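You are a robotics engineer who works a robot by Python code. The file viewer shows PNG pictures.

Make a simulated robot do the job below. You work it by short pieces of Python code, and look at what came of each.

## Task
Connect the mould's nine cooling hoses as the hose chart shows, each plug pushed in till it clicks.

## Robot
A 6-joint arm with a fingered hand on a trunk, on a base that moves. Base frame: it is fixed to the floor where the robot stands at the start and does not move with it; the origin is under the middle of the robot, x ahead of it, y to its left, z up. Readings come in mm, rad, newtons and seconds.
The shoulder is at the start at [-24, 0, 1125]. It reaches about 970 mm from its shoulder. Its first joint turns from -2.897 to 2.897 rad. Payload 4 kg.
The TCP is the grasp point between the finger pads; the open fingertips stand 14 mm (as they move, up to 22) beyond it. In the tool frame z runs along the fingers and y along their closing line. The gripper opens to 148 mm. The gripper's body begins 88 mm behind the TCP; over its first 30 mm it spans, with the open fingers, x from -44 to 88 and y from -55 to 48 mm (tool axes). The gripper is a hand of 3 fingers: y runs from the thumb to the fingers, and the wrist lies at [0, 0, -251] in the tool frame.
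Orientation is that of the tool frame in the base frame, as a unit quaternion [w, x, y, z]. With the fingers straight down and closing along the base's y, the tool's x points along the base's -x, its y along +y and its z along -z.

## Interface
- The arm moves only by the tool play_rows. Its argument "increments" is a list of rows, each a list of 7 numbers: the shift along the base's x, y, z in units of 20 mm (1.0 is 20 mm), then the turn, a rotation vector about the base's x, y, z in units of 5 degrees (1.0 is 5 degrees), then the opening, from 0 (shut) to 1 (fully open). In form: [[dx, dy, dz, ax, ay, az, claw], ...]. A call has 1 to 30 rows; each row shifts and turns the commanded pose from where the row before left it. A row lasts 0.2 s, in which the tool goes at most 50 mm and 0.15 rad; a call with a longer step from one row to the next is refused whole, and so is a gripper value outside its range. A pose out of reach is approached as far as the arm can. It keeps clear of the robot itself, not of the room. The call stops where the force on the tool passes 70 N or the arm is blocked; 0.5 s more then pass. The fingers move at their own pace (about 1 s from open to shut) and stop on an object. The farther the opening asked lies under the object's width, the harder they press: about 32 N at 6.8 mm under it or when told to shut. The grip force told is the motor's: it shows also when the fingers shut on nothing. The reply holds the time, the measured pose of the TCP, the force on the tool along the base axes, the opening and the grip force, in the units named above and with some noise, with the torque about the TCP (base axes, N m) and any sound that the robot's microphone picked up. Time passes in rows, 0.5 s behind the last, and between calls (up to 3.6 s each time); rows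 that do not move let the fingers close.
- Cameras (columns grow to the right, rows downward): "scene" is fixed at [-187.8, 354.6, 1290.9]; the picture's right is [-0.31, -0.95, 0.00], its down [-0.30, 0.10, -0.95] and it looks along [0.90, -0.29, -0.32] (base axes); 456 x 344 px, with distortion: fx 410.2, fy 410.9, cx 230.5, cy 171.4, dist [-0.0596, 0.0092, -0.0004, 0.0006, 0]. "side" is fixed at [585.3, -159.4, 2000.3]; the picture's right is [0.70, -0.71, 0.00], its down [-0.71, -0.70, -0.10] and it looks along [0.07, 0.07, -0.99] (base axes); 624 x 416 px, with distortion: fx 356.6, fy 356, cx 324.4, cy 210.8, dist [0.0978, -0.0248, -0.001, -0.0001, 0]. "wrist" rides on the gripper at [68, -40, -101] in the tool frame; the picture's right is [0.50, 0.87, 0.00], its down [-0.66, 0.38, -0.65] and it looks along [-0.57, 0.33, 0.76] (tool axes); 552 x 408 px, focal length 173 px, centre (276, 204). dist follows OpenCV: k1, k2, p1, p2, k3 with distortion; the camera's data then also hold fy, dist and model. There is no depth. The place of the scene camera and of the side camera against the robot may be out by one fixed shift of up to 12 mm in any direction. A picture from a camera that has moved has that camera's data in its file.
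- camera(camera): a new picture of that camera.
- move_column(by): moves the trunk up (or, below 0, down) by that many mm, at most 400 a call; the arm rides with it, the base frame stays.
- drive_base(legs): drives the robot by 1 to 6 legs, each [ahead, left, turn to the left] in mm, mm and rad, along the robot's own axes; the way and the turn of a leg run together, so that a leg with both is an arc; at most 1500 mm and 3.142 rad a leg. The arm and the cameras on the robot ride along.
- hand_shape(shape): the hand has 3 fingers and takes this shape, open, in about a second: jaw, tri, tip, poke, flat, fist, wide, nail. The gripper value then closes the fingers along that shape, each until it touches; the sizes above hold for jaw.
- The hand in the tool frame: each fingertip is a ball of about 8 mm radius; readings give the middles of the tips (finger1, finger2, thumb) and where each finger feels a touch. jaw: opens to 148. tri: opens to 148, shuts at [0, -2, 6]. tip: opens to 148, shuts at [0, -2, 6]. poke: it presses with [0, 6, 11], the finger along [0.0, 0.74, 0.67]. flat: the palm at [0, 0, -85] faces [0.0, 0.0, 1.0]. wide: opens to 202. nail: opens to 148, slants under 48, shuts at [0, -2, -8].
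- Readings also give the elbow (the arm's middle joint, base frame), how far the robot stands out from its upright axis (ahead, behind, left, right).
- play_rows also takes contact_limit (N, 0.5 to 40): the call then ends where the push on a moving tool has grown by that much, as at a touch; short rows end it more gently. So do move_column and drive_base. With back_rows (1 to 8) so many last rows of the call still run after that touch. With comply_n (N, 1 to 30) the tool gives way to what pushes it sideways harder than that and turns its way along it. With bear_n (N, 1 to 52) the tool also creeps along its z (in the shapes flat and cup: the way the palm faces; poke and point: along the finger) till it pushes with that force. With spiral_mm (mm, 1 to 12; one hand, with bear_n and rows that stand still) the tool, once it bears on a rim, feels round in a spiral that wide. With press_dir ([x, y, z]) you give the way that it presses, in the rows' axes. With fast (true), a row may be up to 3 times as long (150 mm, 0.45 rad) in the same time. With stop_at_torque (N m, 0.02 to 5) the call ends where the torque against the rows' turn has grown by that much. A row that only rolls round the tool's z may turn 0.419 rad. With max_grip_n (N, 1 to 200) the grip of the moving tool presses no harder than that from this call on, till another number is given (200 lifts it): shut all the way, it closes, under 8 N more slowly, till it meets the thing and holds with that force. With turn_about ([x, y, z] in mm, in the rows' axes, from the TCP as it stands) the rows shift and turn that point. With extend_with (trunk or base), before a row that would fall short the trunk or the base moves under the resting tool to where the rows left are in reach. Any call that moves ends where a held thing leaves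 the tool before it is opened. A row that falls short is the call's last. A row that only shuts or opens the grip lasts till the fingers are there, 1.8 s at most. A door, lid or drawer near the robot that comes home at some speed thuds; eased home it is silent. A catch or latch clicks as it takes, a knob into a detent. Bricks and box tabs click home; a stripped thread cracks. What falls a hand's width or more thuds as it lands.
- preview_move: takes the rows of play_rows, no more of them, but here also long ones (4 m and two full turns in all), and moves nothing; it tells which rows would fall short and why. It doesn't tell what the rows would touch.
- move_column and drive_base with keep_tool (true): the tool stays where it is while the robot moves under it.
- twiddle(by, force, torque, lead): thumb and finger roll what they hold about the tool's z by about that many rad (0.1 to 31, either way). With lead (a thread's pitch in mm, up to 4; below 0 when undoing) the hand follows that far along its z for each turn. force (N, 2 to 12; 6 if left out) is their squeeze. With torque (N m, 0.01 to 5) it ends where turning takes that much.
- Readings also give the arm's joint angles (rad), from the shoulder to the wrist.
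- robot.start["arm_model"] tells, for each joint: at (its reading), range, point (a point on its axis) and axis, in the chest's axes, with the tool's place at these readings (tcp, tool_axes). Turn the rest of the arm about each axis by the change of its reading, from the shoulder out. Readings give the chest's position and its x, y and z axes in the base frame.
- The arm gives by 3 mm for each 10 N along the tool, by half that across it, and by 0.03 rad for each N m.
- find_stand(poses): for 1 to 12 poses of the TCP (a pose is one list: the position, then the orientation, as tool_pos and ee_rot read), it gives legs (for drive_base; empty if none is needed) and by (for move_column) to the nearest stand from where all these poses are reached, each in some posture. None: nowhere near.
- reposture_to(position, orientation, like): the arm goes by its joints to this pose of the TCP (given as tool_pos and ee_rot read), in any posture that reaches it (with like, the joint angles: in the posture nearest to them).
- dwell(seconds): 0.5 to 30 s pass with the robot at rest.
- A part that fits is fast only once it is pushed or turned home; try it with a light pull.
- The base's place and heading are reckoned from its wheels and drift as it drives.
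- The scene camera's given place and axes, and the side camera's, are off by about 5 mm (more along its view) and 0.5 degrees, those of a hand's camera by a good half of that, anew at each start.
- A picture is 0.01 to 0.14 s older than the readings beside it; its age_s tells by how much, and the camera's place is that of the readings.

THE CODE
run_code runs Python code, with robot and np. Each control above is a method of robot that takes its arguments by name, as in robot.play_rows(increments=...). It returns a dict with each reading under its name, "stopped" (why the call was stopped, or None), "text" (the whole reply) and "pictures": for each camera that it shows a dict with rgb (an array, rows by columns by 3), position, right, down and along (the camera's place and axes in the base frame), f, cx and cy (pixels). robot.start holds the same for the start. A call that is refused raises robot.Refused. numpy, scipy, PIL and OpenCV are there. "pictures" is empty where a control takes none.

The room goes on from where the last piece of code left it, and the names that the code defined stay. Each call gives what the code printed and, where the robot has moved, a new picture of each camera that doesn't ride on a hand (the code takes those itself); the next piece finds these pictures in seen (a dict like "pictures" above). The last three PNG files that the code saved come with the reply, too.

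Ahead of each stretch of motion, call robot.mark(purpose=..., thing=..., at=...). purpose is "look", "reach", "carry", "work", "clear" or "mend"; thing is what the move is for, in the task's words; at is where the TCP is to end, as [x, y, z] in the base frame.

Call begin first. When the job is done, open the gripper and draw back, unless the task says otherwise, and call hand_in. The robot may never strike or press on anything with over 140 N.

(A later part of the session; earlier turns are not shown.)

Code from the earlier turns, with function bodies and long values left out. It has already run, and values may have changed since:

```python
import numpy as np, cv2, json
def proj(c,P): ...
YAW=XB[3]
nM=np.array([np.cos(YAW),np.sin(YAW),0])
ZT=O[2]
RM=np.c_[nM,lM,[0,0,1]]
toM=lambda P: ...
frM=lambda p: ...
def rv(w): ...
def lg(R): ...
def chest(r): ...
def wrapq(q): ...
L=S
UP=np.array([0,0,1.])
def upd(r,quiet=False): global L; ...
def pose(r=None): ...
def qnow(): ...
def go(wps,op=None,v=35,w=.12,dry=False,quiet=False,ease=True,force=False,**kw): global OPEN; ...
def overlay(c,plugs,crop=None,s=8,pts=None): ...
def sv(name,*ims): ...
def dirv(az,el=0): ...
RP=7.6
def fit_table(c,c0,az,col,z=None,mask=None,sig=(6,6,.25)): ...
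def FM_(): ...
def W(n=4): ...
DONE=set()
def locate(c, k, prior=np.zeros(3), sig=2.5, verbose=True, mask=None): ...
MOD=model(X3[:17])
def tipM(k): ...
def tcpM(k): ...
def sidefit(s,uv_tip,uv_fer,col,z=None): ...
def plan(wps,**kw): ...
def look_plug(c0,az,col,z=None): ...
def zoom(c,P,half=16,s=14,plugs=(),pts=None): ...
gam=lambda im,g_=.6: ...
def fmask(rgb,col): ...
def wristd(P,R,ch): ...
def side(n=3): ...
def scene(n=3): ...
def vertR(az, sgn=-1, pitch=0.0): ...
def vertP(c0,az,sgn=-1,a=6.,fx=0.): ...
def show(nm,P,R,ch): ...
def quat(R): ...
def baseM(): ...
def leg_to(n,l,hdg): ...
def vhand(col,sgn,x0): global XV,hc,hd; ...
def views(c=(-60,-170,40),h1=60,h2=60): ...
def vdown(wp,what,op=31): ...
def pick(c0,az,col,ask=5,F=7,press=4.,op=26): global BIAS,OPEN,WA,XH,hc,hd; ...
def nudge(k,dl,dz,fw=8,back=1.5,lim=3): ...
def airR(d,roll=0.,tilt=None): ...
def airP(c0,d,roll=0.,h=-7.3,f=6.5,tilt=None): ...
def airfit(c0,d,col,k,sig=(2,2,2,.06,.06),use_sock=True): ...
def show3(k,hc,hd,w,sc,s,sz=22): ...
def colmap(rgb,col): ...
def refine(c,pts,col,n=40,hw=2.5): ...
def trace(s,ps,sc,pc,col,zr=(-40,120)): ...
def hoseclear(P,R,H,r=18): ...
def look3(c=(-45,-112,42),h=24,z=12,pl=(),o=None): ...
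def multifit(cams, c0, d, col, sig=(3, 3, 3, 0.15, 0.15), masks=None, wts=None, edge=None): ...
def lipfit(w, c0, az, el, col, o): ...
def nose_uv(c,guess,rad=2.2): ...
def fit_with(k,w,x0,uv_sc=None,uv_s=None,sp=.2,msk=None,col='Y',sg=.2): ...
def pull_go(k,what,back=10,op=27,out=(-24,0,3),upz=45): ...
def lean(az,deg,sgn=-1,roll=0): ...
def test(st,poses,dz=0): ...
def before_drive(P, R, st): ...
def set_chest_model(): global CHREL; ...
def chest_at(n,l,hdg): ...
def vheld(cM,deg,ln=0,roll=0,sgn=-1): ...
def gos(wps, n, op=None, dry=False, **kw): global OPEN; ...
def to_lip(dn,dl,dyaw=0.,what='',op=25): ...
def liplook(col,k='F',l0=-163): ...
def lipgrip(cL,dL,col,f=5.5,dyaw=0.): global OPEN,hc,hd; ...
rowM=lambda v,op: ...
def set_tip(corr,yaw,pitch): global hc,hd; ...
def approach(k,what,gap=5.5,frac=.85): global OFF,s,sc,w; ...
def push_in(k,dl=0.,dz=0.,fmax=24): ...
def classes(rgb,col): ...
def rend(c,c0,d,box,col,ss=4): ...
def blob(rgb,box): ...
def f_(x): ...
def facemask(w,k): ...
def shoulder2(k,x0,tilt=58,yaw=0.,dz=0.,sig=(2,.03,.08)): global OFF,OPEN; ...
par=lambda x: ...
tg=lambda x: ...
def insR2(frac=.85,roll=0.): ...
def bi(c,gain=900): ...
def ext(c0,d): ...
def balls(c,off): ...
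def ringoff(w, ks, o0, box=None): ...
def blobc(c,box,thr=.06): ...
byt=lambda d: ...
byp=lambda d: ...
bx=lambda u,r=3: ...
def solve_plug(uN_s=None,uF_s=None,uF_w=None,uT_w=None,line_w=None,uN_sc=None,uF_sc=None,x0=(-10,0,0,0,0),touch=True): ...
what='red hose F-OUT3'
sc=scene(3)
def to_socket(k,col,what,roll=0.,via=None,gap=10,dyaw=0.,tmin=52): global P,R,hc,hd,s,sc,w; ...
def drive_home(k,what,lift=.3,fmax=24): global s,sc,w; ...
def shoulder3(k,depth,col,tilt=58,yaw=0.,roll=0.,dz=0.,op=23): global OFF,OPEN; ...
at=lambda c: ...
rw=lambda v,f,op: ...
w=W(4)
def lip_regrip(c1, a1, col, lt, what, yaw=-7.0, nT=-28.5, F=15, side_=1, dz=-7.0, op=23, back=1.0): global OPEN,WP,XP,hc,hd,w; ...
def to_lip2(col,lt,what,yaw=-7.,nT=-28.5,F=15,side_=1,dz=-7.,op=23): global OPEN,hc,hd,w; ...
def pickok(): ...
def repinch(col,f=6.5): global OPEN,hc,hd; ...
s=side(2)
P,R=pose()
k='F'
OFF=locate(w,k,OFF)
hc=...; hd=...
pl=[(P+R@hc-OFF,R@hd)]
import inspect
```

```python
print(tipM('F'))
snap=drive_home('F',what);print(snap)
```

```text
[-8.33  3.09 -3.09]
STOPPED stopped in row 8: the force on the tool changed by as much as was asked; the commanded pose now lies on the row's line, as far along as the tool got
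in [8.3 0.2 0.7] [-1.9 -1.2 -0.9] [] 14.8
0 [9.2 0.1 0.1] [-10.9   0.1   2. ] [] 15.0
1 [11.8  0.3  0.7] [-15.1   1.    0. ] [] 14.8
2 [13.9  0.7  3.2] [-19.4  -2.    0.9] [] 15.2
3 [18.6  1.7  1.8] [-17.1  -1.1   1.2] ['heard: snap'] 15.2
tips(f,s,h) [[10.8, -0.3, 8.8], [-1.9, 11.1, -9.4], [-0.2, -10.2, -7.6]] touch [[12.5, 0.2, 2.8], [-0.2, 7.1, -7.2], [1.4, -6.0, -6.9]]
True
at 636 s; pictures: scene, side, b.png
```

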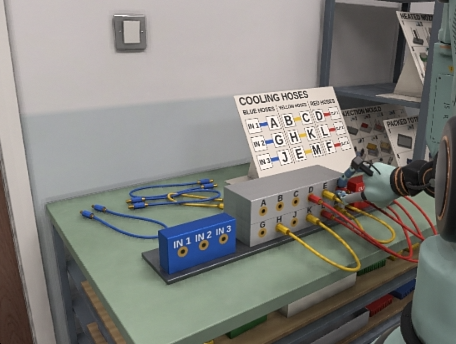

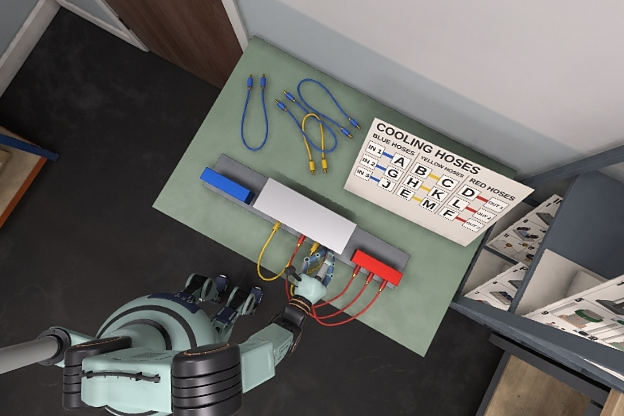

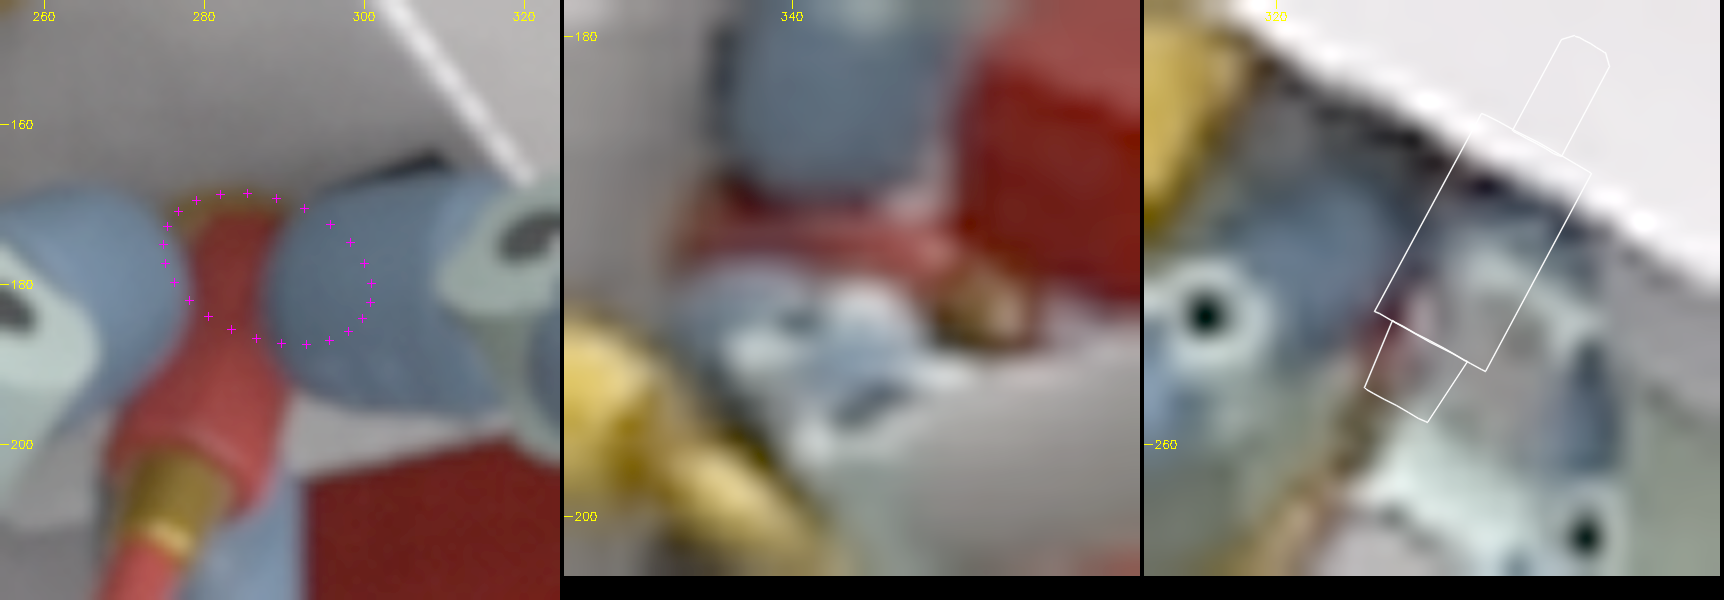

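```python
DONE.add('F')
im=pull_go('F',what,12,op=25)
s=side(3);sc=scene(3)
sv('b.png',im,gam(zoom(sc,MOD['F']-18*nM,30,10),.6),gam(zoom(s,MOD['F']-18*nM,30,10),.7))
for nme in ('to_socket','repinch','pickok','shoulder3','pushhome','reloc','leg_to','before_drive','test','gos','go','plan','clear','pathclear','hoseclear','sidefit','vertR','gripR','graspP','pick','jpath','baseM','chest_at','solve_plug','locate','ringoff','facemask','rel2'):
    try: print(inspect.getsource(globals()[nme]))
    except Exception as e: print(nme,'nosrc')
```

```text
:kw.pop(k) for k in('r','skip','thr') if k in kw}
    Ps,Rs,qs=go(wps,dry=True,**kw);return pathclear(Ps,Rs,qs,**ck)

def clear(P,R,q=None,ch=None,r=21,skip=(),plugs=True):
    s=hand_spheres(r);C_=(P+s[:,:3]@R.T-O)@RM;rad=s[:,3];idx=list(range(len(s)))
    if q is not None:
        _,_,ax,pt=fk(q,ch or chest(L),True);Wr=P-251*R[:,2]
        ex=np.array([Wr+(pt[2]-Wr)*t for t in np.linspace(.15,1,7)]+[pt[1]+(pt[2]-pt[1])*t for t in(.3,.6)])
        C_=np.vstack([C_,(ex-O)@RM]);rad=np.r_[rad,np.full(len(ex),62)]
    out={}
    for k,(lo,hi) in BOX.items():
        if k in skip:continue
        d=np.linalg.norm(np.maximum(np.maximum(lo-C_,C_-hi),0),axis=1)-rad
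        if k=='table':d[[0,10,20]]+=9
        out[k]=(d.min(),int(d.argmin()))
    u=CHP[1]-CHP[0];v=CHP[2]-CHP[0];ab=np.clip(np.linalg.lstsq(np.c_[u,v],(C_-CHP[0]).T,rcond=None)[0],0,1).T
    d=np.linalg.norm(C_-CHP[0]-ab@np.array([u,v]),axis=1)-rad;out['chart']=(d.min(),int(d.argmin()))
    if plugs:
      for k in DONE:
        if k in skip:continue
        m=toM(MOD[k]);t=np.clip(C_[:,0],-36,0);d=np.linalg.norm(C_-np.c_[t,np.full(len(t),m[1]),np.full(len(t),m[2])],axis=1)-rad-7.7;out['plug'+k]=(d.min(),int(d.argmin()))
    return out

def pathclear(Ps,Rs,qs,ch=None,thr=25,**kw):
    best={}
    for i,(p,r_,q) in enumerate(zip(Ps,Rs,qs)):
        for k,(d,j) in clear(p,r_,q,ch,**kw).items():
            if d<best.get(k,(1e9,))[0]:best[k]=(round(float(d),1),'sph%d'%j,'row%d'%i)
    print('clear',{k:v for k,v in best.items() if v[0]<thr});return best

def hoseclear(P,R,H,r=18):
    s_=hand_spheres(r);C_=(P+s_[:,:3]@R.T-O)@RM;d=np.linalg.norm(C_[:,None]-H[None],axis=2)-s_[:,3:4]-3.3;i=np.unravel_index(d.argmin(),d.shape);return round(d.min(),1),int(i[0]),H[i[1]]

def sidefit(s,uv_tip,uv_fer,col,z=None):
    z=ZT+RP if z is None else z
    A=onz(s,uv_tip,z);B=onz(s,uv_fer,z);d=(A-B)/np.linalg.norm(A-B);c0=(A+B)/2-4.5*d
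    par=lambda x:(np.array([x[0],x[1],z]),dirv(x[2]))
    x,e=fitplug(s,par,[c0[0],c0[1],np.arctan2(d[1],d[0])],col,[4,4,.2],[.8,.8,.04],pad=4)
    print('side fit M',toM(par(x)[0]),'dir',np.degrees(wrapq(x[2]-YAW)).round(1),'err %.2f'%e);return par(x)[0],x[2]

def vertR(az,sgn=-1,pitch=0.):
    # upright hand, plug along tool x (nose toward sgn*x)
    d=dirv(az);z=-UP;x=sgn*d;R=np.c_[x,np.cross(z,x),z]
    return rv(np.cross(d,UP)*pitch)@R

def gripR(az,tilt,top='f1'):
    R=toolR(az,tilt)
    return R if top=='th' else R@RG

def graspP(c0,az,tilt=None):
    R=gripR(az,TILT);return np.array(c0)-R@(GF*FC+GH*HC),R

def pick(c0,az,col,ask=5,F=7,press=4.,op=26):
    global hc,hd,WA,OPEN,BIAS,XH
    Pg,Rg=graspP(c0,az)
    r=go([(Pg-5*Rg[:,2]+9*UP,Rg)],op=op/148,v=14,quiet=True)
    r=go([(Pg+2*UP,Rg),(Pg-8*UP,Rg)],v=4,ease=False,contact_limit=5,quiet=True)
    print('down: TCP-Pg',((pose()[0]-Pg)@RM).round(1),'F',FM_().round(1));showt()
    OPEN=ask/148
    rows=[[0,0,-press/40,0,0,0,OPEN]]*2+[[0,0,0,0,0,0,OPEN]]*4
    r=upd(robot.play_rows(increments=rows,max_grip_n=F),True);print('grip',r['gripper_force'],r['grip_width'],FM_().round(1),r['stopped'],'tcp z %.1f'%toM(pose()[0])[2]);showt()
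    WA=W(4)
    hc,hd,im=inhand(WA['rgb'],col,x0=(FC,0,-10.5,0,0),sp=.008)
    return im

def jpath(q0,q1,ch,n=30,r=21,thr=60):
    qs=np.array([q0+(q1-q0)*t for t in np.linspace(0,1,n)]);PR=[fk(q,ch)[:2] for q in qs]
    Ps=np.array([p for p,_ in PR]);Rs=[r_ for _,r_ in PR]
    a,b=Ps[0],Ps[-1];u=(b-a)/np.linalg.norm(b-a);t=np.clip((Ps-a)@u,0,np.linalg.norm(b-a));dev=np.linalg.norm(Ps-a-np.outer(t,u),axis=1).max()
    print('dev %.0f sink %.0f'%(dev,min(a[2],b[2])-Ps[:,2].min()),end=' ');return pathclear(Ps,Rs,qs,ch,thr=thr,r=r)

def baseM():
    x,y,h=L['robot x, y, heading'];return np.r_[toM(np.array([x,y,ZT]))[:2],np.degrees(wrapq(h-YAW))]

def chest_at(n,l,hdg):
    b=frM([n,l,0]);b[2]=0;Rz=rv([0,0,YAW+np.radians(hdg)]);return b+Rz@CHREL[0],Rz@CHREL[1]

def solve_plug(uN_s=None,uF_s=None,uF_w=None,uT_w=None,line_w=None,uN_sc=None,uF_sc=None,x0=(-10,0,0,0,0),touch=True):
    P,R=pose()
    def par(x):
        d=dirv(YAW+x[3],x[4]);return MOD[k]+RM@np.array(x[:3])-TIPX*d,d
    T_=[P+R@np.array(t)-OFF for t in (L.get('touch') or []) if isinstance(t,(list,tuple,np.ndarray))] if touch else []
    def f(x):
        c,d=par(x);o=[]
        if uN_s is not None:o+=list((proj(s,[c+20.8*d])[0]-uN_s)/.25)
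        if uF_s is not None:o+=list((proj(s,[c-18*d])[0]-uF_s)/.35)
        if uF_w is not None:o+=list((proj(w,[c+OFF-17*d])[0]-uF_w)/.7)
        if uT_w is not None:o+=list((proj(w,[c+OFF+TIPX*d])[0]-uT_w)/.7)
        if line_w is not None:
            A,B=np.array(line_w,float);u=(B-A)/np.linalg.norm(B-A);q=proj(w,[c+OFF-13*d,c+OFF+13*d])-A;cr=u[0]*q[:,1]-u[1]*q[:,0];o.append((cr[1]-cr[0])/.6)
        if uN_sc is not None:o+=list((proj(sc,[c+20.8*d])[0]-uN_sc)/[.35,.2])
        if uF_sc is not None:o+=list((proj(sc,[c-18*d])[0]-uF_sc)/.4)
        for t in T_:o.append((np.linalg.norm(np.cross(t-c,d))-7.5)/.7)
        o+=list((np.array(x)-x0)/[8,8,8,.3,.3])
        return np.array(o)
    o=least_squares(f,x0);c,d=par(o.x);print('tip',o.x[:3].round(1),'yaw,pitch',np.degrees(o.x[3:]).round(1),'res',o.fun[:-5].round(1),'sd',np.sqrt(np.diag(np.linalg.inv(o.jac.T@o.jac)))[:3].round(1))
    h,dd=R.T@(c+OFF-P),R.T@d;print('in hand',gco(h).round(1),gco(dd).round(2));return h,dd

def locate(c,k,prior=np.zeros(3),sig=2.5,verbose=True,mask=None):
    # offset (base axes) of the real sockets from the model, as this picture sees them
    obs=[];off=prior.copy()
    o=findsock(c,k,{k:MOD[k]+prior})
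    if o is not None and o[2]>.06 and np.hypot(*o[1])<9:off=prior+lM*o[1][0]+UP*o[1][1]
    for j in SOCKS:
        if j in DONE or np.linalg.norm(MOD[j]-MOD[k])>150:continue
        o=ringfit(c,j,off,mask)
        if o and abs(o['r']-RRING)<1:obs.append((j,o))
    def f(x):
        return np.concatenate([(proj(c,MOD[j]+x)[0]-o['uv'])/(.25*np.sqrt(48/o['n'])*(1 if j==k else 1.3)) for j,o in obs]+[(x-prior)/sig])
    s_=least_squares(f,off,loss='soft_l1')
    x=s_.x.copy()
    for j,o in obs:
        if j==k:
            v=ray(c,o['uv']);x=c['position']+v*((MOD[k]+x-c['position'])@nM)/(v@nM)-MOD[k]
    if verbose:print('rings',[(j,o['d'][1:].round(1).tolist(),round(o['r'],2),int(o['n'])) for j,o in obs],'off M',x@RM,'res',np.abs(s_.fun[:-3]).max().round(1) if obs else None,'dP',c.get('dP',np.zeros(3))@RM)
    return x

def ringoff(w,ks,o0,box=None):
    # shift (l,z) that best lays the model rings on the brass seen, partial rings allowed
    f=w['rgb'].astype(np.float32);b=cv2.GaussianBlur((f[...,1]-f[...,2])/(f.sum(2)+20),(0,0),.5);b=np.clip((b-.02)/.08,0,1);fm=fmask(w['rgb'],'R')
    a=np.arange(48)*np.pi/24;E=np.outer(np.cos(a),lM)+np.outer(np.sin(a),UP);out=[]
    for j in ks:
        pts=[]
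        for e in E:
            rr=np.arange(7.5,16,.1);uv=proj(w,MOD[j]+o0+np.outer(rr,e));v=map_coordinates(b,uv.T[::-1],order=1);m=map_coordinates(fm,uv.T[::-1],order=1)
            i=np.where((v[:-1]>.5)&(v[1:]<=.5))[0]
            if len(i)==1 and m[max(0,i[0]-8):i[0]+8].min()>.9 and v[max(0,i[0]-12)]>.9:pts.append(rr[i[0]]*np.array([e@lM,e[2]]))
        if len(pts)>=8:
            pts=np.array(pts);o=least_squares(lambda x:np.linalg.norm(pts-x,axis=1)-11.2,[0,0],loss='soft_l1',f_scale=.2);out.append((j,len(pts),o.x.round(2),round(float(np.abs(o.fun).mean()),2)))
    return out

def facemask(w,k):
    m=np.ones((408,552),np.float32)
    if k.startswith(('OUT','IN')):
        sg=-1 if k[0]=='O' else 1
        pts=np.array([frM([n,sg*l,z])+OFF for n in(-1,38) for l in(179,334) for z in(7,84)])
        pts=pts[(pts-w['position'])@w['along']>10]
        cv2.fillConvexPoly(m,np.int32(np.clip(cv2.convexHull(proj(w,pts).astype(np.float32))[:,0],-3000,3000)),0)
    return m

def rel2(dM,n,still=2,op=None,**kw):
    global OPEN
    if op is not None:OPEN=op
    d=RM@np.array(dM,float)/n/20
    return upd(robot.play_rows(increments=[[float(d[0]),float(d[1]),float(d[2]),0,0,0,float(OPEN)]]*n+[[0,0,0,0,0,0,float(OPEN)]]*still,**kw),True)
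at 641 s; pictures: scene, side, b.png
```

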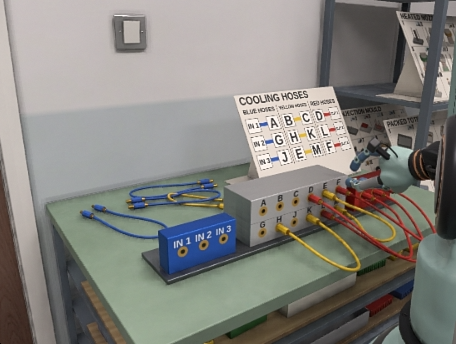

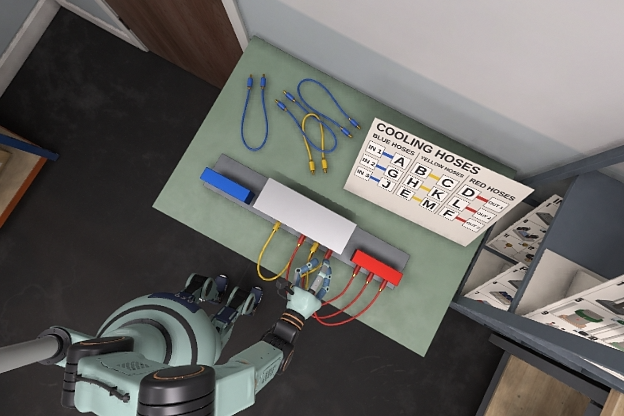

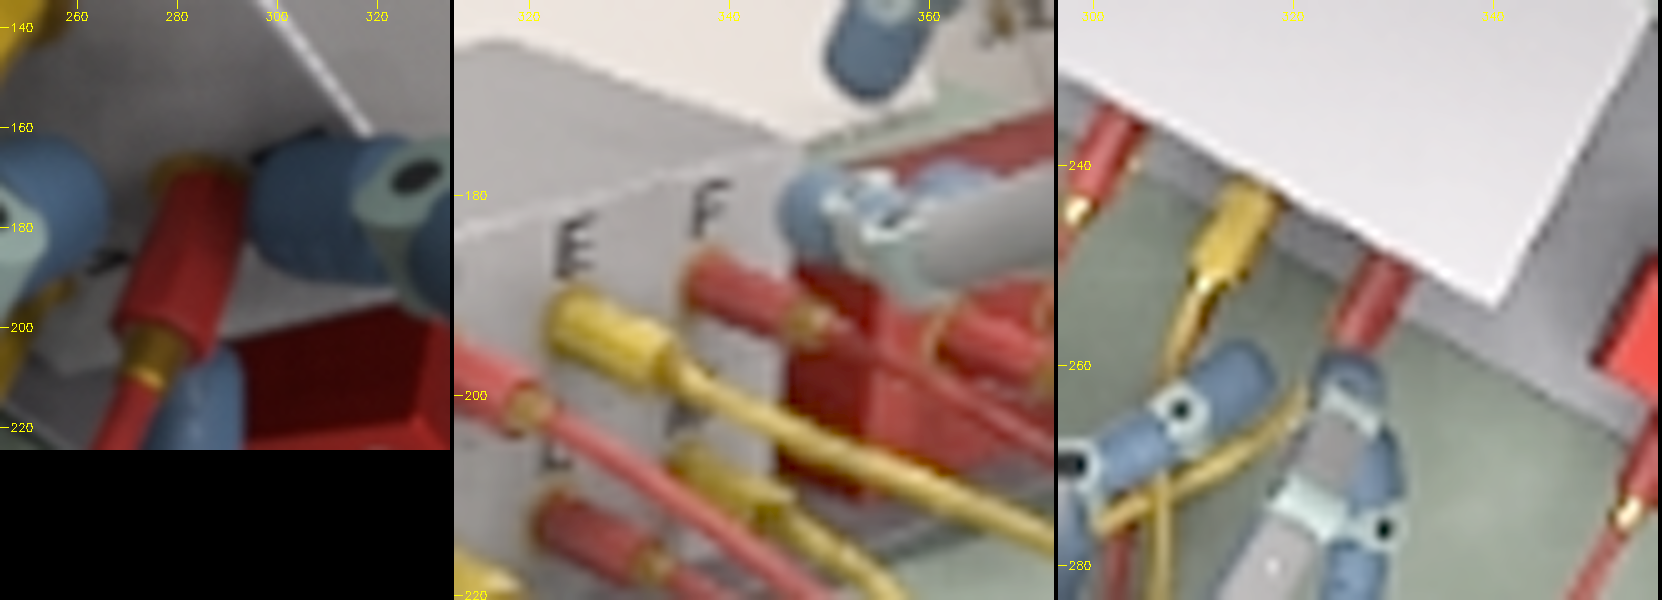

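```python
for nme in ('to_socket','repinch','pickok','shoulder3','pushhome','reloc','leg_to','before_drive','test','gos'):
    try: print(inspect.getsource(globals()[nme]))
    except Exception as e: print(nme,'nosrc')
print(baseM(),toM(pose()[0]),qnow())
s=side(4)
sv('b.png',gam(overlay(s,[],(225,60,375,185),8),.8))
```

```text
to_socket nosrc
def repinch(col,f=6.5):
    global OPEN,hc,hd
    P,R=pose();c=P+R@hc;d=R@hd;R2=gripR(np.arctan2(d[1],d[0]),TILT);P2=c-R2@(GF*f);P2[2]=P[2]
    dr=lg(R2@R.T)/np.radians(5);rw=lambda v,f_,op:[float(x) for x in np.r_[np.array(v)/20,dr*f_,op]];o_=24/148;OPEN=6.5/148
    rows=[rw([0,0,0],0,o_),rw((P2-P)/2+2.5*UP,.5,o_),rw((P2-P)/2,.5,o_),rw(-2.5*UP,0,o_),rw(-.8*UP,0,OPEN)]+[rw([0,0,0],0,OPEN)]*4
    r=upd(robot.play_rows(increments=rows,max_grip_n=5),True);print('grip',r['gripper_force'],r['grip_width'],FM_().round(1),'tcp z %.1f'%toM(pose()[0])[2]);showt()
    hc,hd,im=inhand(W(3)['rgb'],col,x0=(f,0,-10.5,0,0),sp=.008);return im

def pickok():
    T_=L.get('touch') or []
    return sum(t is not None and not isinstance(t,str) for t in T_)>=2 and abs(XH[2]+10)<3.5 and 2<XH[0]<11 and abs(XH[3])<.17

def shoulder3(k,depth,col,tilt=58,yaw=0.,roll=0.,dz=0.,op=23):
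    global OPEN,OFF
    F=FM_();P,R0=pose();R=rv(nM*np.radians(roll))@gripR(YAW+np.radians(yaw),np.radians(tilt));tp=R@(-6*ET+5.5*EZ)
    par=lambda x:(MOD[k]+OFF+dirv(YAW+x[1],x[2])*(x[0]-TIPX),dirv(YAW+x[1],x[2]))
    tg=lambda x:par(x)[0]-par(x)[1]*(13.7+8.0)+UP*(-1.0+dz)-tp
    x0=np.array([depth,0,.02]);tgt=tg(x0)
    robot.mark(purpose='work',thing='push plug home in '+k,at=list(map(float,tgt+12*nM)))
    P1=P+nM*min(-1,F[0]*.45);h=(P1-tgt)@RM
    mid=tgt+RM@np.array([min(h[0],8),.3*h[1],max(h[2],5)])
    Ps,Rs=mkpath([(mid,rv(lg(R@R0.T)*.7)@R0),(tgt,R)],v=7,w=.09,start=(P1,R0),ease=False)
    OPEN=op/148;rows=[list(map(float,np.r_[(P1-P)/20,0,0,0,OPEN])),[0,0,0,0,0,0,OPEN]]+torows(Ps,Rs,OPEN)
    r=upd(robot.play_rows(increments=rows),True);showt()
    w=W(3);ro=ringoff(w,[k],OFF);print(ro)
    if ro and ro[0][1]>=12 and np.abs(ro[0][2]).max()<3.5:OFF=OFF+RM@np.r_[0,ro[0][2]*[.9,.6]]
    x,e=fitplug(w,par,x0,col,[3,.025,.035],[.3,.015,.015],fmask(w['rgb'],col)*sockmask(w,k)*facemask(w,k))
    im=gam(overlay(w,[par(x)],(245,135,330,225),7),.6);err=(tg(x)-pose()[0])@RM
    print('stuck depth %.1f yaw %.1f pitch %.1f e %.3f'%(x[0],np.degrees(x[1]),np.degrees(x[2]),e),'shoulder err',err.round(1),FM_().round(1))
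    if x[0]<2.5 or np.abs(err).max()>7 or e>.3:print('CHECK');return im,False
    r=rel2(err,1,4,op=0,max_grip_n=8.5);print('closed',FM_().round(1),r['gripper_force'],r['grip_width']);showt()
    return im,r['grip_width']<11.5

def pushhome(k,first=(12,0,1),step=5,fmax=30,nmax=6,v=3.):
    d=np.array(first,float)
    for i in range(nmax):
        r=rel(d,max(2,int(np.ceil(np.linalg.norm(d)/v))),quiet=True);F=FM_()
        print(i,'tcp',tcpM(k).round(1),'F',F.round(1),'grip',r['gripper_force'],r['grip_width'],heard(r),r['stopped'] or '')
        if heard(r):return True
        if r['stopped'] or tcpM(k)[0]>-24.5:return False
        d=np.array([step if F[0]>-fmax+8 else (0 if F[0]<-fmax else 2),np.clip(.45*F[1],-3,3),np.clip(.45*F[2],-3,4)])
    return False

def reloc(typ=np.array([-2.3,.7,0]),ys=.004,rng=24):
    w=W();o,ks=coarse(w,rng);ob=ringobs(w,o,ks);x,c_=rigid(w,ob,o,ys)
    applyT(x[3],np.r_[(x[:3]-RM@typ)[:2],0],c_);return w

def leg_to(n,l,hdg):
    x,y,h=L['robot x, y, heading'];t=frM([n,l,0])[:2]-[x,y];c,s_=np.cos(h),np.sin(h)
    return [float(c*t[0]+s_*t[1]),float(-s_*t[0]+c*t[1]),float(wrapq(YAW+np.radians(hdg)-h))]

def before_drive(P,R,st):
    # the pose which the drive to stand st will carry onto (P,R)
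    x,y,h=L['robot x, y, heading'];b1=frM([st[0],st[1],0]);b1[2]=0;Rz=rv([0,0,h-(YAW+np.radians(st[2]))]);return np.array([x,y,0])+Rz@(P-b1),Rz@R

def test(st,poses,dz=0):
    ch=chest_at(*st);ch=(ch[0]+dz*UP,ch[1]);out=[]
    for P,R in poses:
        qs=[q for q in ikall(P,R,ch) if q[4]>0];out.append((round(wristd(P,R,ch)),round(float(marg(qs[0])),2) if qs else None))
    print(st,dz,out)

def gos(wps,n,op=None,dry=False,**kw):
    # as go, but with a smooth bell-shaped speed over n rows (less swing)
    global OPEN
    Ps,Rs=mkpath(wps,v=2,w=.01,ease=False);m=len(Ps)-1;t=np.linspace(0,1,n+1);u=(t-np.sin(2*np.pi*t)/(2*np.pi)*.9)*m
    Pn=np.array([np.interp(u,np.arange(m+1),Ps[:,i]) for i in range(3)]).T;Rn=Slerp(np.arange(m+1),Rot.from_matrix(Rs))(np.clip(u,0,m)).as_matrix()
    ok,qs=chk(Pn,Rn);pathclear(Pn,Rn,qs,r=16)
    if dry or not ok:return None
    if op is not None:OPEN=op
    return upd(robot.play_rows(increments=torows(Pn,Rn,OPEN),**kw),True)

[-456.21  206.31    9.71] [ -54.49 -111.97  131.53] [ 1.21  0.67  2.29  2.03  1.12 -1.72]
at 641 s; pictures: b.png
```

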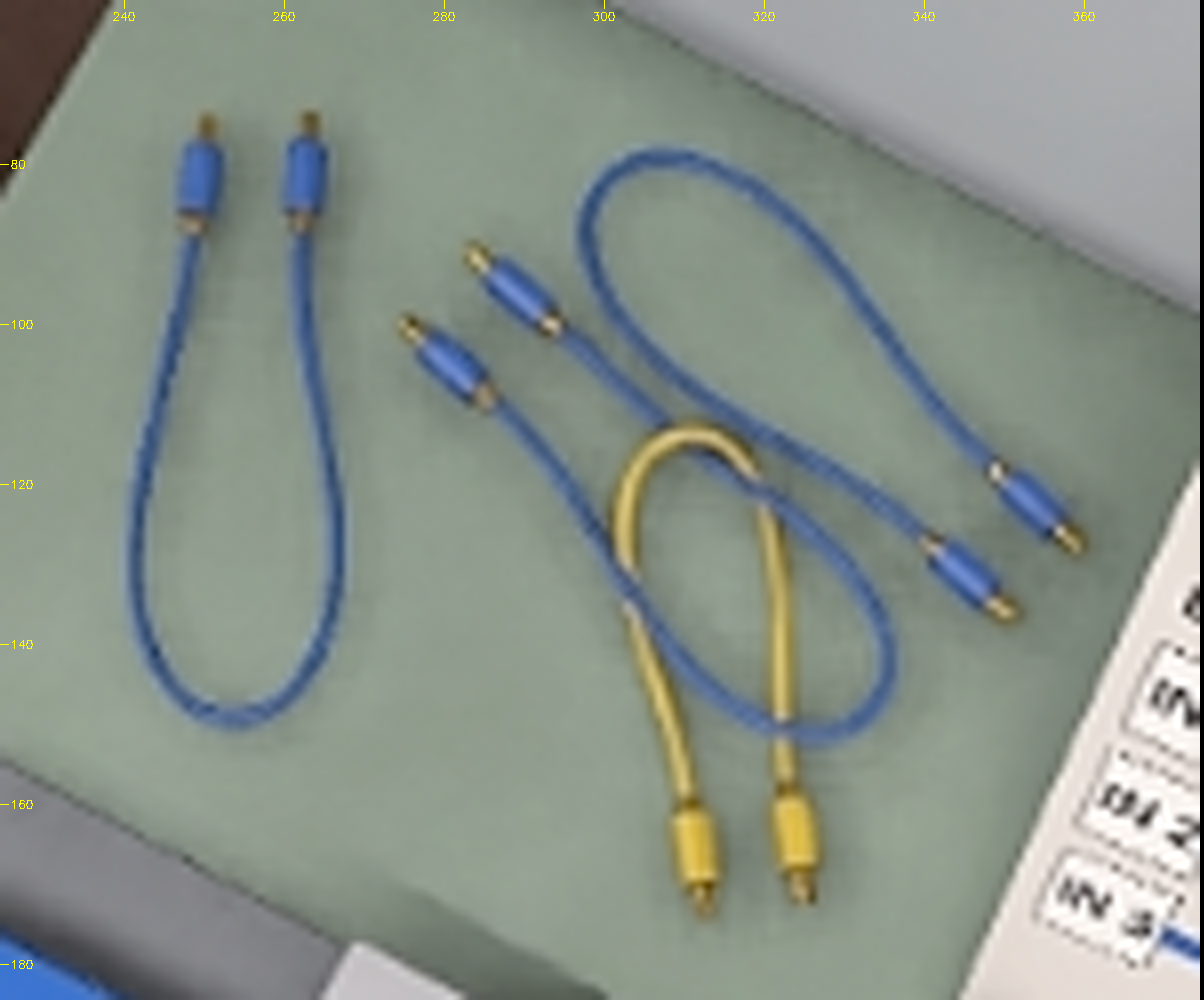

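```python
s=side(6)
PL={}
for nm,a,b,col in (('Ba1',(250.5,74),(249,87),'B'),('Ba2',(263.3,73.5),(262.3,87),'B'),('Bb1',(275,99.3),(285.2,109),'B'),('Bb2',(283.3,90.5),(293.5,100),'B'),('Bc1',(351,136.5),(341,127.3),'B'),('Bc2',(359.5,128),(349.3,118.5),'B'),('Ya1',(312.7,173.3),(310.6,159.7),'Y'),('Ya2',(325.2,172),(322.8,158.3),'Y')):
    print(nm,end=' ');PL[nm]=sidefit(s,a,b,col)
for nm,sg in (('Ba1',1),('Ba2',-1),('Bb1',1),('Bc1',-1),('Bc2',1),('Ya1',-1),('Ya2',1)):
    c,az=PL[nm];P,R=vertP(c,az,sg,6.5);m=toM(c)
    print(nm,end=' ');test((-380,m[1],0),[(P,R),(P+45*UP,R)])
    r=robot.find_stand(poses=[[*map(float,P),*quat(R)]]);print('   ',r['text'][:200] if isinstance(r,dict) else r)
print(chest(L),CHREL, L.keys())
print(robot.start['arm_model'])
```

```text
Ba1 side fit M [350.6  376.94   7.6 ] dir 24.8 err 0.22
Ba2 side fit M [372.68 341.07   7.6 ] dir 25.6 err 0.21
Bb1 side fit M [334.71 251.16   7.6 ] dir 75.2 err 0.29
Bb2 side fit M [373.12 241.28   7.6 ] dir 74.7 err 0.30
Bc1 side fit M [358.9   25.85   7.6 ] dir -104.9 err 0.29
Bc2 side fit M [397.96  16.02   7.6 ] dir -105.5 err 0.32
Ya1 side fit M [206.91  67.83   7.6 ] dir -142.6 err 0.06
Ya2 side fit M [231.   35.3   7.6] dir -142.2 err 0.08
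Ba1 (-380, np.float64(376.93890763932893), 0) 0 [(745, None), (743, None)]
    legs: [[450.0, 450.0, 0.0]]
by: 0.0
Ba2 (-380, np.float64(341.0668481764448), 0) 0 [(761, None), (760, None)]
    legs: [[525.0, 450.0, 0.0]]
by: 0.0
Bb1 (-380, np.float64(251.1626496967141), 0) 0 [(732, None), (731, None)]
    legs: [[600.0, 450.0, 0.0]]
by: 0.0
Bc1 (-380, np.float64(25.852483947910383), 0) 0 [(756, None), (755, None)]
    legs: None
by: None
Bc2 (-380, np.float64(16.022814158419475), 0) 0 [(783, None), (782, None)]
    legs: None
by: None
Ya1 (-380, np.float64(67.82577747743932), 0) 0 [(602, 1.15), (601, 1.16)]
    legs: [[75.0, 75.0, 0.0]]
by: 0.0
Ya2 (-380, np.float64(35.29521653211804), 0) 0 [(618, 0.78), (617, 0.78)]
    legs: [[0.0, -225.0, 0.0]]
by: 0.0
(array([  35.3,  -10.8, 1170.4]), array([[ 0.89, -0.45,  0.06],
       [ 0.45,  0.89,  0.03],
       [-0.07, -0.  ,  1.  ]])) (array([ -39.97,    0.22, 1169.  ]), array([[ 1.  ,  0.  ,  0.07],
       [-0.  ,  1.  , -0.  ],
       [-0.07,  0.  ,  1.  ]])) dict_keys(['stopped', 'text', 'time', 'tool_pos', 'ee_rot', 'wrist_force', 'moment', 'grip_width', 'gripper_force', 'shape', 'fingertips', 'joint angles', 'elbow', "joints allow a turn about the tool's z of", 'trunk travel left (down, up)', 'robot x, y, heading', 'stands out', 'chest position', 'chest axes', 'stops so far', 'pictures'])
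{'at': [0.44227, -0.16773, 0.0, 1.77413, 0.05742, 1.41511, -2.01882], 'range': [[-2.86234, 2.86234], [-1.46608, 2.05949], [0.0, 0.0], [0.03491, 2.56563], [-2.86234, 2.86234], [-2.00713, 2.00713], [-3.00197, 3.00197]], 'point': [[30.0, 0.0, -167.5], [30.0, 0.0, 0.0], [13.1, 8.0, 110.7], [7.4, 10.7, 375.5], [108.5, -37.2, 409.6], [320.8, -137.7, 401.2], [330.0, -137.7, 331.8]], 'axis': [[0.0, 0.0, -1.0], [0.4281, 0.9037, 0.0], [0.0, 0.0, 0.0], [0.4281, 0.9037, 0.0], [0.9032, -0.4278, -0.0356], [0.4292, 0.9014, 0.0573], [0.1325, -0.0001, -0.9912]], 'slides': [False, False, False, False, False, False, False], 'tcp': [354.0, -137.7, 152.7], 'tool_axes': [[-0.9912, -0.0001, -0.1325], [-0.0001, 1.0, -0.0001], [0.1325, -0.0001, -0.9912]]}
at 641 s; pictures: scene, side
```

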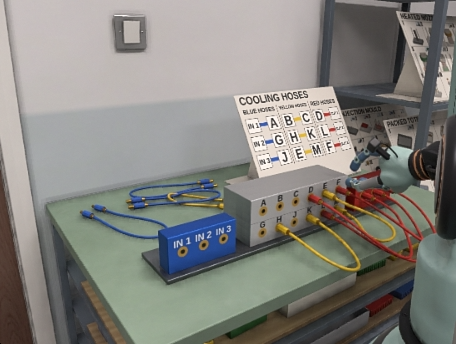

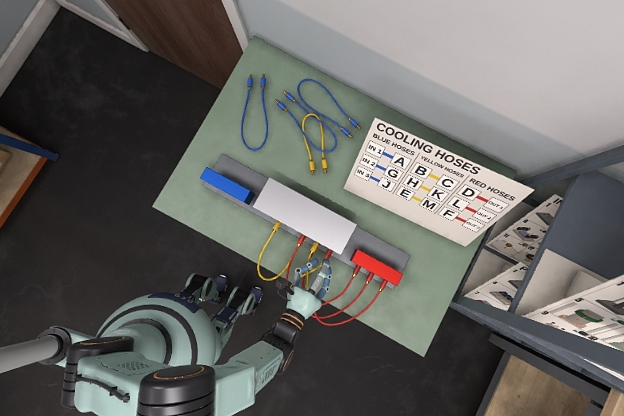

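```python
print(L['stands out'],L['trunk travel left (down, up)'],L['stops so far'])
print(robot.start['text'][:1500])
for nm,sg in (('Bb1',1),('Bc1',-1),('Ba1',1)):
    c,az=PL[nm];P,R=vertP(c,az,sg,6.5)
    r=robot.find_stand(poses=[[*map(float,P),*quat(R)]])
    if r.get('legs'):
        x,y,h=L['robot x, y, heading'];a,l_,t=r['legs'][0];b=np.array([x+np.cos(h)*a-np.sin(h)*l_,y+np.sin(h)*a+np.cos(h)*l_,ZT]);print(nm,toM(b),r['legs'])
# largest reach by any trunk height
P0,R0=pose()
for d in (700,730,760,800,850):
    ch=chest(L);P=ch[0]+ch[1]@np.array([30+d,0,0]);P[2]=ZT+8;R=vertR(YAW,1)
    rows=[[*map(float,(P+200*UP-P0)/20),*map(float,lg(R@R0.T)/np.radians(5)),.2],[0,0,-10,0,0,0,.2]]
    print(d,robot.preview_move(increments=rows)['text'][:400])
s=side(3)
sv('b.png',gam(overlay(s,[],(60,180,360,416),4),.6))
```

```text
[365.0, 260.0, 350.0, 426.0] [-315.0, 2.0] 1
time: 0.0
tool_pos: [316.6, -137.3, 1234.0]
ee_rot: [0.0, 0.0, 1.0, 0.0]
wrist_force: [-0.2, -1.0, -0.4]
moment: [-0.02, 0.02, 0.0]
grip_width: 148.0
gripper_force: 0.0
shape: jaw
fingertips: [[70.9, 41.1, 6.0], [-70.9, 41.7, 6.7], [0.2, -82.1, 6.1]]
joint angles: [0.442, -0.168, 0.0, 1.773, 0.058, 1.415, -2.019]
elbow: [1.8, 11.3, 1501.5]
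trunk travel left (down, up): [-275.0, 42.0]
robot x, y, heading: [-1.9, -1.9, 0.003]
stands out: [400.0, 278.0, 350.0, 260.0]
chest position: [-54.2, -0.1, 1129.9]
chest axes: [[0.9912, 0.0, -0.1322], [0.0, 1.0, 0.0], [0.1322, 0.0, 0.9912]]
Bb1 [ 59.26 751.1    0.  ] [[600.0, 450.0, 0.0]]
Ba1 [-88.59 725.79   0.  ] [[450.0, 450.0, 0.0]]
700 every row is in reach
fingertips at the last pose, as now bent (base frame): [[707.0, 308.0, 863.0], [672.0, 298.0, 863.0], [680.0, 333.0, 863.0]]
730 would fall short: row 1, 2 (row 1: the arm is stretched; short by 17.0 mm and 0.035 rad; no clear posture reaches the last pose from here; it does with the base 100.0 mm ahead and 0.0 to the left; it does with the tool turned by [0.07, -0.244, 0.0] rad about the base axes; with extend_with the robot looks for a place from which the rows are in reach)
fingertips at the last pose, as now bent (base 
760 would fall short: row 1, 2 (row 1: the arm is stretched; short by 42.0 mm and 0.087 rad; no clear posture reaches the last pose from here; it does with the base 100.0 mm ahead and 0.0 to the left; it does with the tool turned by [0.454, -0.244, 0.0] rad about the base axes; with extend_with the robot looks for a place from which the rows are in reach)
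fingertips at the last pose, as now bent (base
800 would fall short: row 1, 2 (row 1: the arm is stretched; short by 72.0 mm and 0.157 rad; no clear posture reaches the last pose from here; it does with the base 200.0 mm ahead and 0.0 to the left; with extend_with the robot looks for a place from which the rows are in reach)
fingertips at the last pose, as now bent (base frame): [[796.0, 353.0, 863.0], [761.0, 342.0, 863.0], [769.0, 378.0, 863.0]]
850 would fall short: row 1, 2 (row 1: the arm is stretched; short by 114.0 mm and 0.209 rad; no clear posture reaches the last pose from here; it does with the base 200.0 mm ahead and 0.0 to the left; with extend_with the robot looks for a place from which the rows are in reach)
fingertips at the last pose, as now bent (base frame): [[841.0, 375.0, 863.0], [806.0, 364.0, 863.0], [814.0, 400.0, 863.0]
at 641 s; pictures: scene, side, b.png
```

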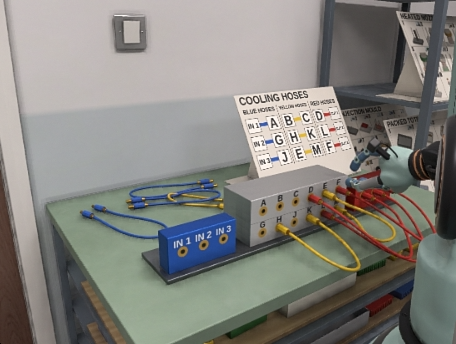

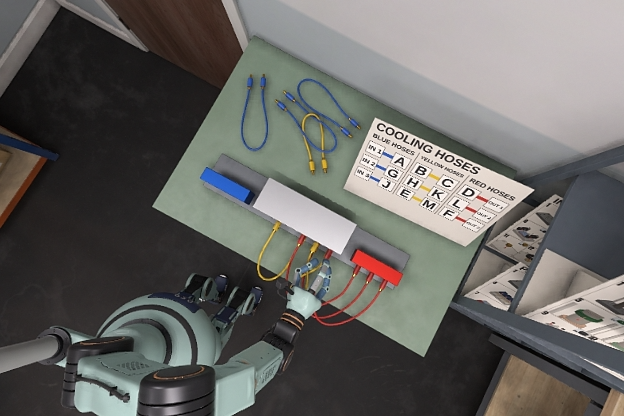

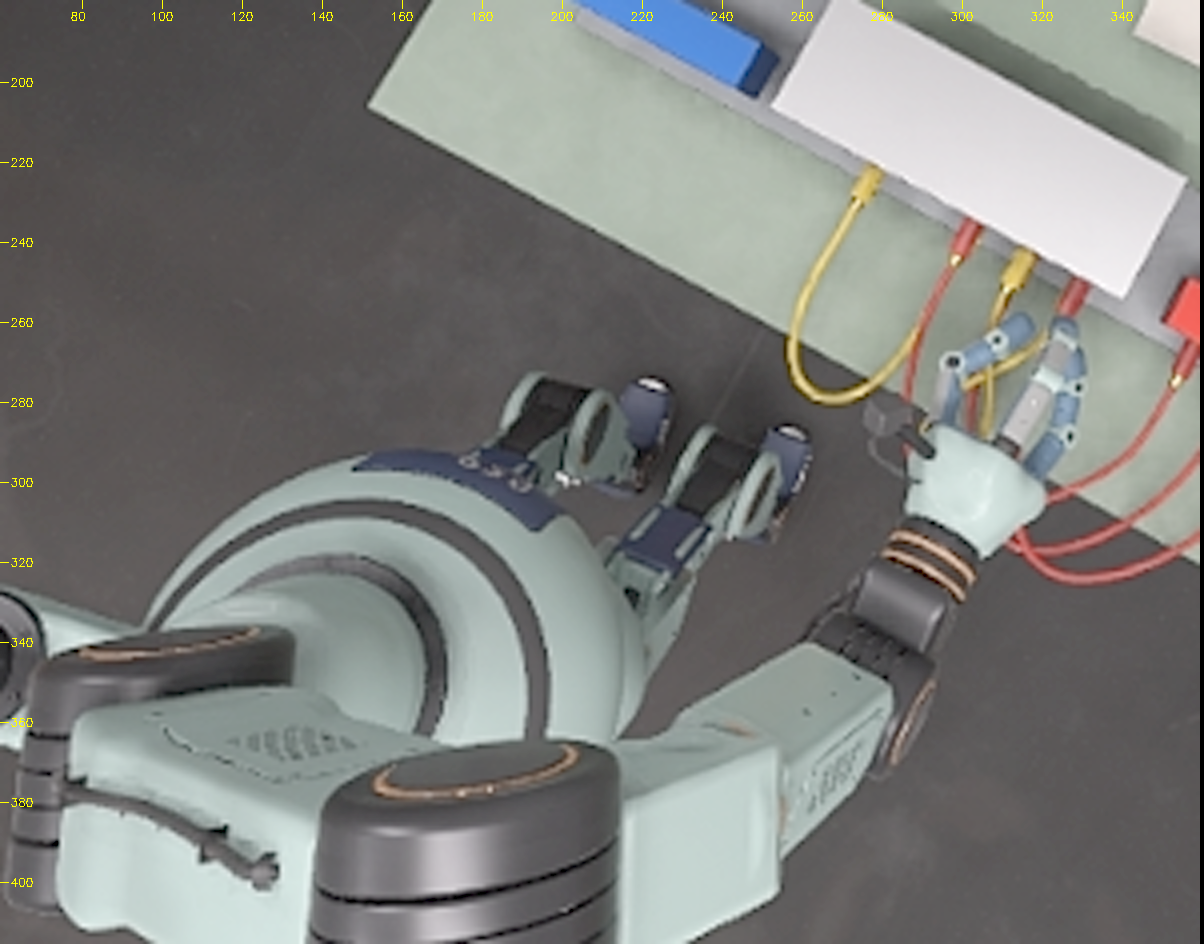

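```python
print(L['shape'])
def vnom(cM,deg,ln=0,roll=0,sgn=1,a=6.5):
    az=YAW+np.radians(deg);R=rv(dirv(az)*np.radians(roll))@rv(np.cross(dirv(az),UP)*np.radians(ln))@vertR(az,sgn);return frM(cM)-R@np.array([0,-a,6.]),R
S1=(-384,240,9.7);ch1=chest_at(*S1)
m=toM(PL['Bb1'][0])
for nm,p in (('look',vnom([m[0],m[1],53],75,0,-8)),('low',vnom([m[0],m[1],11.5],75,0,-8)),('raked',vnom([m[0]-34,m[1]+6,8],82)),('l1',vnom([295,250,60],80,5)),('l2',vnom([285,215,200],55,20)),('l3',vnom([270,180,350],25,30)),('l4',vnom([255,170,480],5,30)),('l5',vnom([190,175,590],0,30)),('l6',vnom([0,185,590],0,30)),('l7',vnom([-14,185,465],0,30)),('l8',vnom([-40,215,250],0,25)),('l9',vnom([-62,185,19],0,0))):
    show(nm,*p,ch1)
Pl,Rl=vnom([m[0],m[1],55],75,0,-8);Pb,Rb=before_drive(Pl,Rl,S1);print(toM(Pb))
P,R=pose();dr=lg(Rb@R.T);print(np.degrees(np.linalg.norm(dr)))
wp=[(frM([-45,-85,215]),rv(dr*.2)@R),(frM([60,70,230]),rv(dr*.6)@R),(Pb+RM@np.array([-30,-30,90]),rv(dr*.95)@R),(Pb,Rb)]
plan(wp,thr=60)
```

```text
jaw
look d 701 [([0.14, 1.15, 0.72, -0.03, 1.07, 0.31], np.float64(0.69)), ([0.14, 1.15, 0.72, 3.11, -1.06, -2.84], np.float64(-0.24))]
low d 702 [([0.14, 1.22, 0.71, -0.04, 1.01, 0.31], np.float64(0.67)), ([0.14, 1.22, 0.71, 3.11, -1.01, -2.83], np.float64(-0.24))]
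raked d 703 [([0.14, 1.22, 0.7, 0.01, 1.15, 0.16], np.float64(0.66)), ([0.14, 1.22, 0.7, -3.13, -1.15, -2.98], np.float64(-0.27))]
l1 d 692 [([0.18, 1.1, 0.81, 0.11, 1.15, 0.11], np.float64(0.78)), ([0.18, 1.1, 0.81, -3.03, -1.15, -3.03], np.float64(-0.17))]
l2 d 656 [([0.33, 0.78, 1.09, 0.38, 1.08, 0.29], np.float64(0.92)), ([0.33, 0.78, 1.09, -2.76, -1.08, -2.85], np.float64(0.1))]
l3 d 623 [([0.39, 0.45, 1.28, 0.42, 0.96, 0.74], np.float64(1.05)), ([0.39, 0.45, 1.28, -2.73, -0.95, -2.4], np.float64(0.14))]
l4 d 661 [([0.35, 0.36, 1.05, 0.17, 1.16, 1.28], np.float64(0.85)), ([0.35, 0.36, 1.06, -2.97, -1.16, -1.86], np.float64(-0.11))]
l5 d 685 [([0.35, 0.25, 0.87, 0.11, 1.43, 1.41], np.float64(0.58)), ([0.35, 0.25, 0.88, -3.03, -1.43, -1.73], np.float64(-0.17))]
l6 d 575 [([0.45, -0.3, 1.52, 0.17, 1.35, 1.31], np.float64(0.66)), ([0.45, -0.3, 1.52, -2.97, -1.35, -1.84], np.float64(-0.11))]
l7 d 461 [([0.45, -0.4, 1.98, 0.19, 1.01, 1.24], np.float64(0.59)), ([0.45, -0.4, 1.98, -2.95, -1.01, -1.9], np.float64(-0.08))]
l8 d 304 [([0.3, -0.27, 2.49, 0.18, 0.43, 1.29], np.float64(0.08)), ([0.3, -0.27, 2.49, -2.96, -0.43, -1.85], np.float64(-0.09))]
l9 d 339 [([0.34, 0.48, 2.38, 0.11, 0.21, 1.28], np.float64(0.18)), ([0.34, 0.48, 2.38, -3.03, -0.21, -1.86], np.float64(-0.17))]
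[267.91 216.21  61.85]
79.13695356982421
rows 20 ikerr 0.0002 margin 0.27 maxstep 0.26 minJ6 0.46 qend [ 0.14  1.12  0.78 -0.04  1.03  0.31]
clear {'mould': (44.8, 'sph20', 'row0'), 'table': (48.2, 'sph21', 'row20'), 'plugF': (25.7, 'sph10', 'row0'), 'plugD': (56.7, 'sph23', 'row0'), 'plugE': (32.4, 'sph21', 'row0')}
at 641 s; pictures: none, as the robot has not moved
```

```python
what='blue hose IN3-J'
robot.mark(purpose='reach',thing=what+', first plug',at=list(map(float,frM([m[0],m[1],14]))))
r=go(wp,op=35/148,v=38,quiet=True)
r=upd(robot.drive_base(legs=[leg_to(*S1)]),True);print(r['stopped'],baseM(),toM(pose()[0]),r['grip_width'])
c0,a0=PL['Bb1'];c1,a1,im,w=look_plug(c0,a0,'B')
s=side(3)
sv('b.png',im,gam(w['rgb'],.8),gam(overlay(s,[],(225,60,375,185),4),.8))
```

```text
None [-383.88  238.4     9.49] [336.55 249.5   61.93] 33.7
wrist fit M [330.66 246.69   7.6 ] dir 76.0 moved [-4.  -4.5  0. ] err 0.224 dP [ 0.26 -0.89  1.48]
at 647 s; pictures: scene, side, b.png
```

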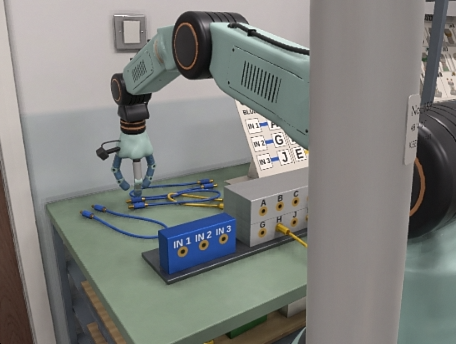

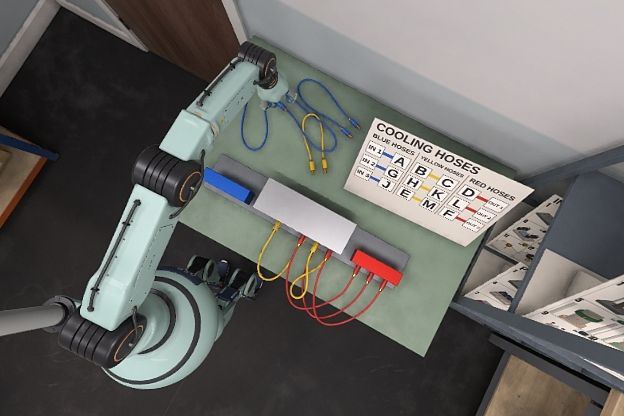

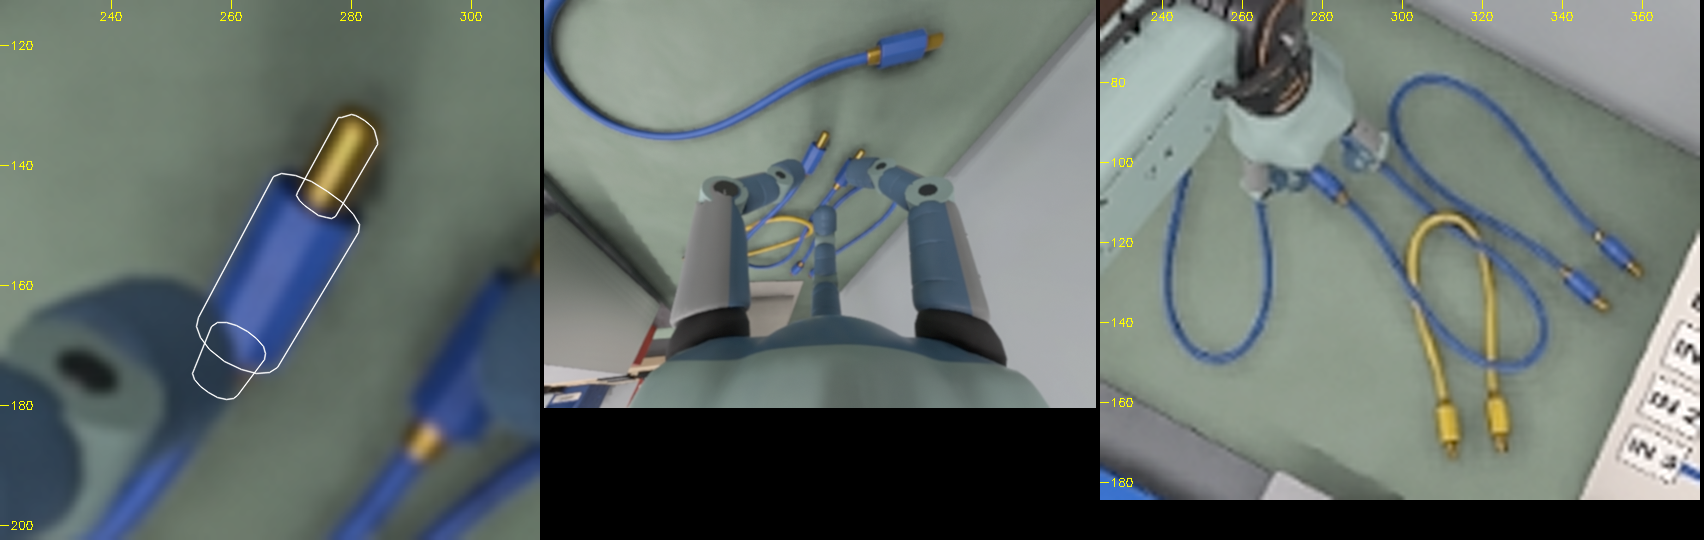

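```python
m=toM(c1);dg=np.degrees(wrapq(a1-YAW))
def rake(m,dg,dist,roll,ddeg,sgn,n=5):
    # come down leaning round the plug, draw it toward the robot while righting the hand
    go([vnom([m[0],m[1],20],dg,0,roll,sgn)],v=14,quiet=True)
    zc=8+abs(np.sin(np.radians(roll)))*19+1.5
    u=dirv(YAW+np.radians(dg+ddeg/2+90))@RM;u=u*np.sign(-u[0]);at=lambda t,z:np.r_[m[:2]+u[:2]*dist*t,z]
    wp=[vnom(at(0,zc),dg,0,roll,sgn),vnom(at(.5,(zc+9.5)/2),dg+ddeg/2,0,roll/2,sgn),vnom(at(1,9.5),dg+ddeg,0,0,sgn)]
    for p in wp:print(round(wristd(*p,chest(L))),end=' ')
    r=go(wp,v=5,w=.03,ease=False,contact_limit=6,quiet=True);print(r['stopped'],toM(pose()[0]).round(1),FM_().round(1),L.get('touch'))
    return frM(at(1,RP)),YAW+np.radians(dg+ddeg)
print(wristd(*vnom([m[0],m[1],9],dg),chest(L)))
c2,a2=rake(m,dg,26,-7,6,1)
w=W(3);P,R=pose()
c3,a3,e=fit_table(w,c2+R[:,1]*4,a2,'B',mask=fmask(w['rgb'],'B'),sig=(4,4,.15));print(toM(c3),np.degrees(wrapq(a3-YAW)),e,'in tool',R.T@(c3-P))
sv('b.png',gam(overlay(w,[(c3,dirv(a3))],(235,140,325,230),7),.8))
```

```text
727.1857474886934
696 699 701 None [310.3 250.5  16.3] [-0.7  0.4  0. ] None
[310.48 252.28   7.6 ] 82.1416707076826 0.14464765381914182 in tool [ 1.81 -0.06  8.74]
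at 650 s; pictures: scene, side, b.png
```

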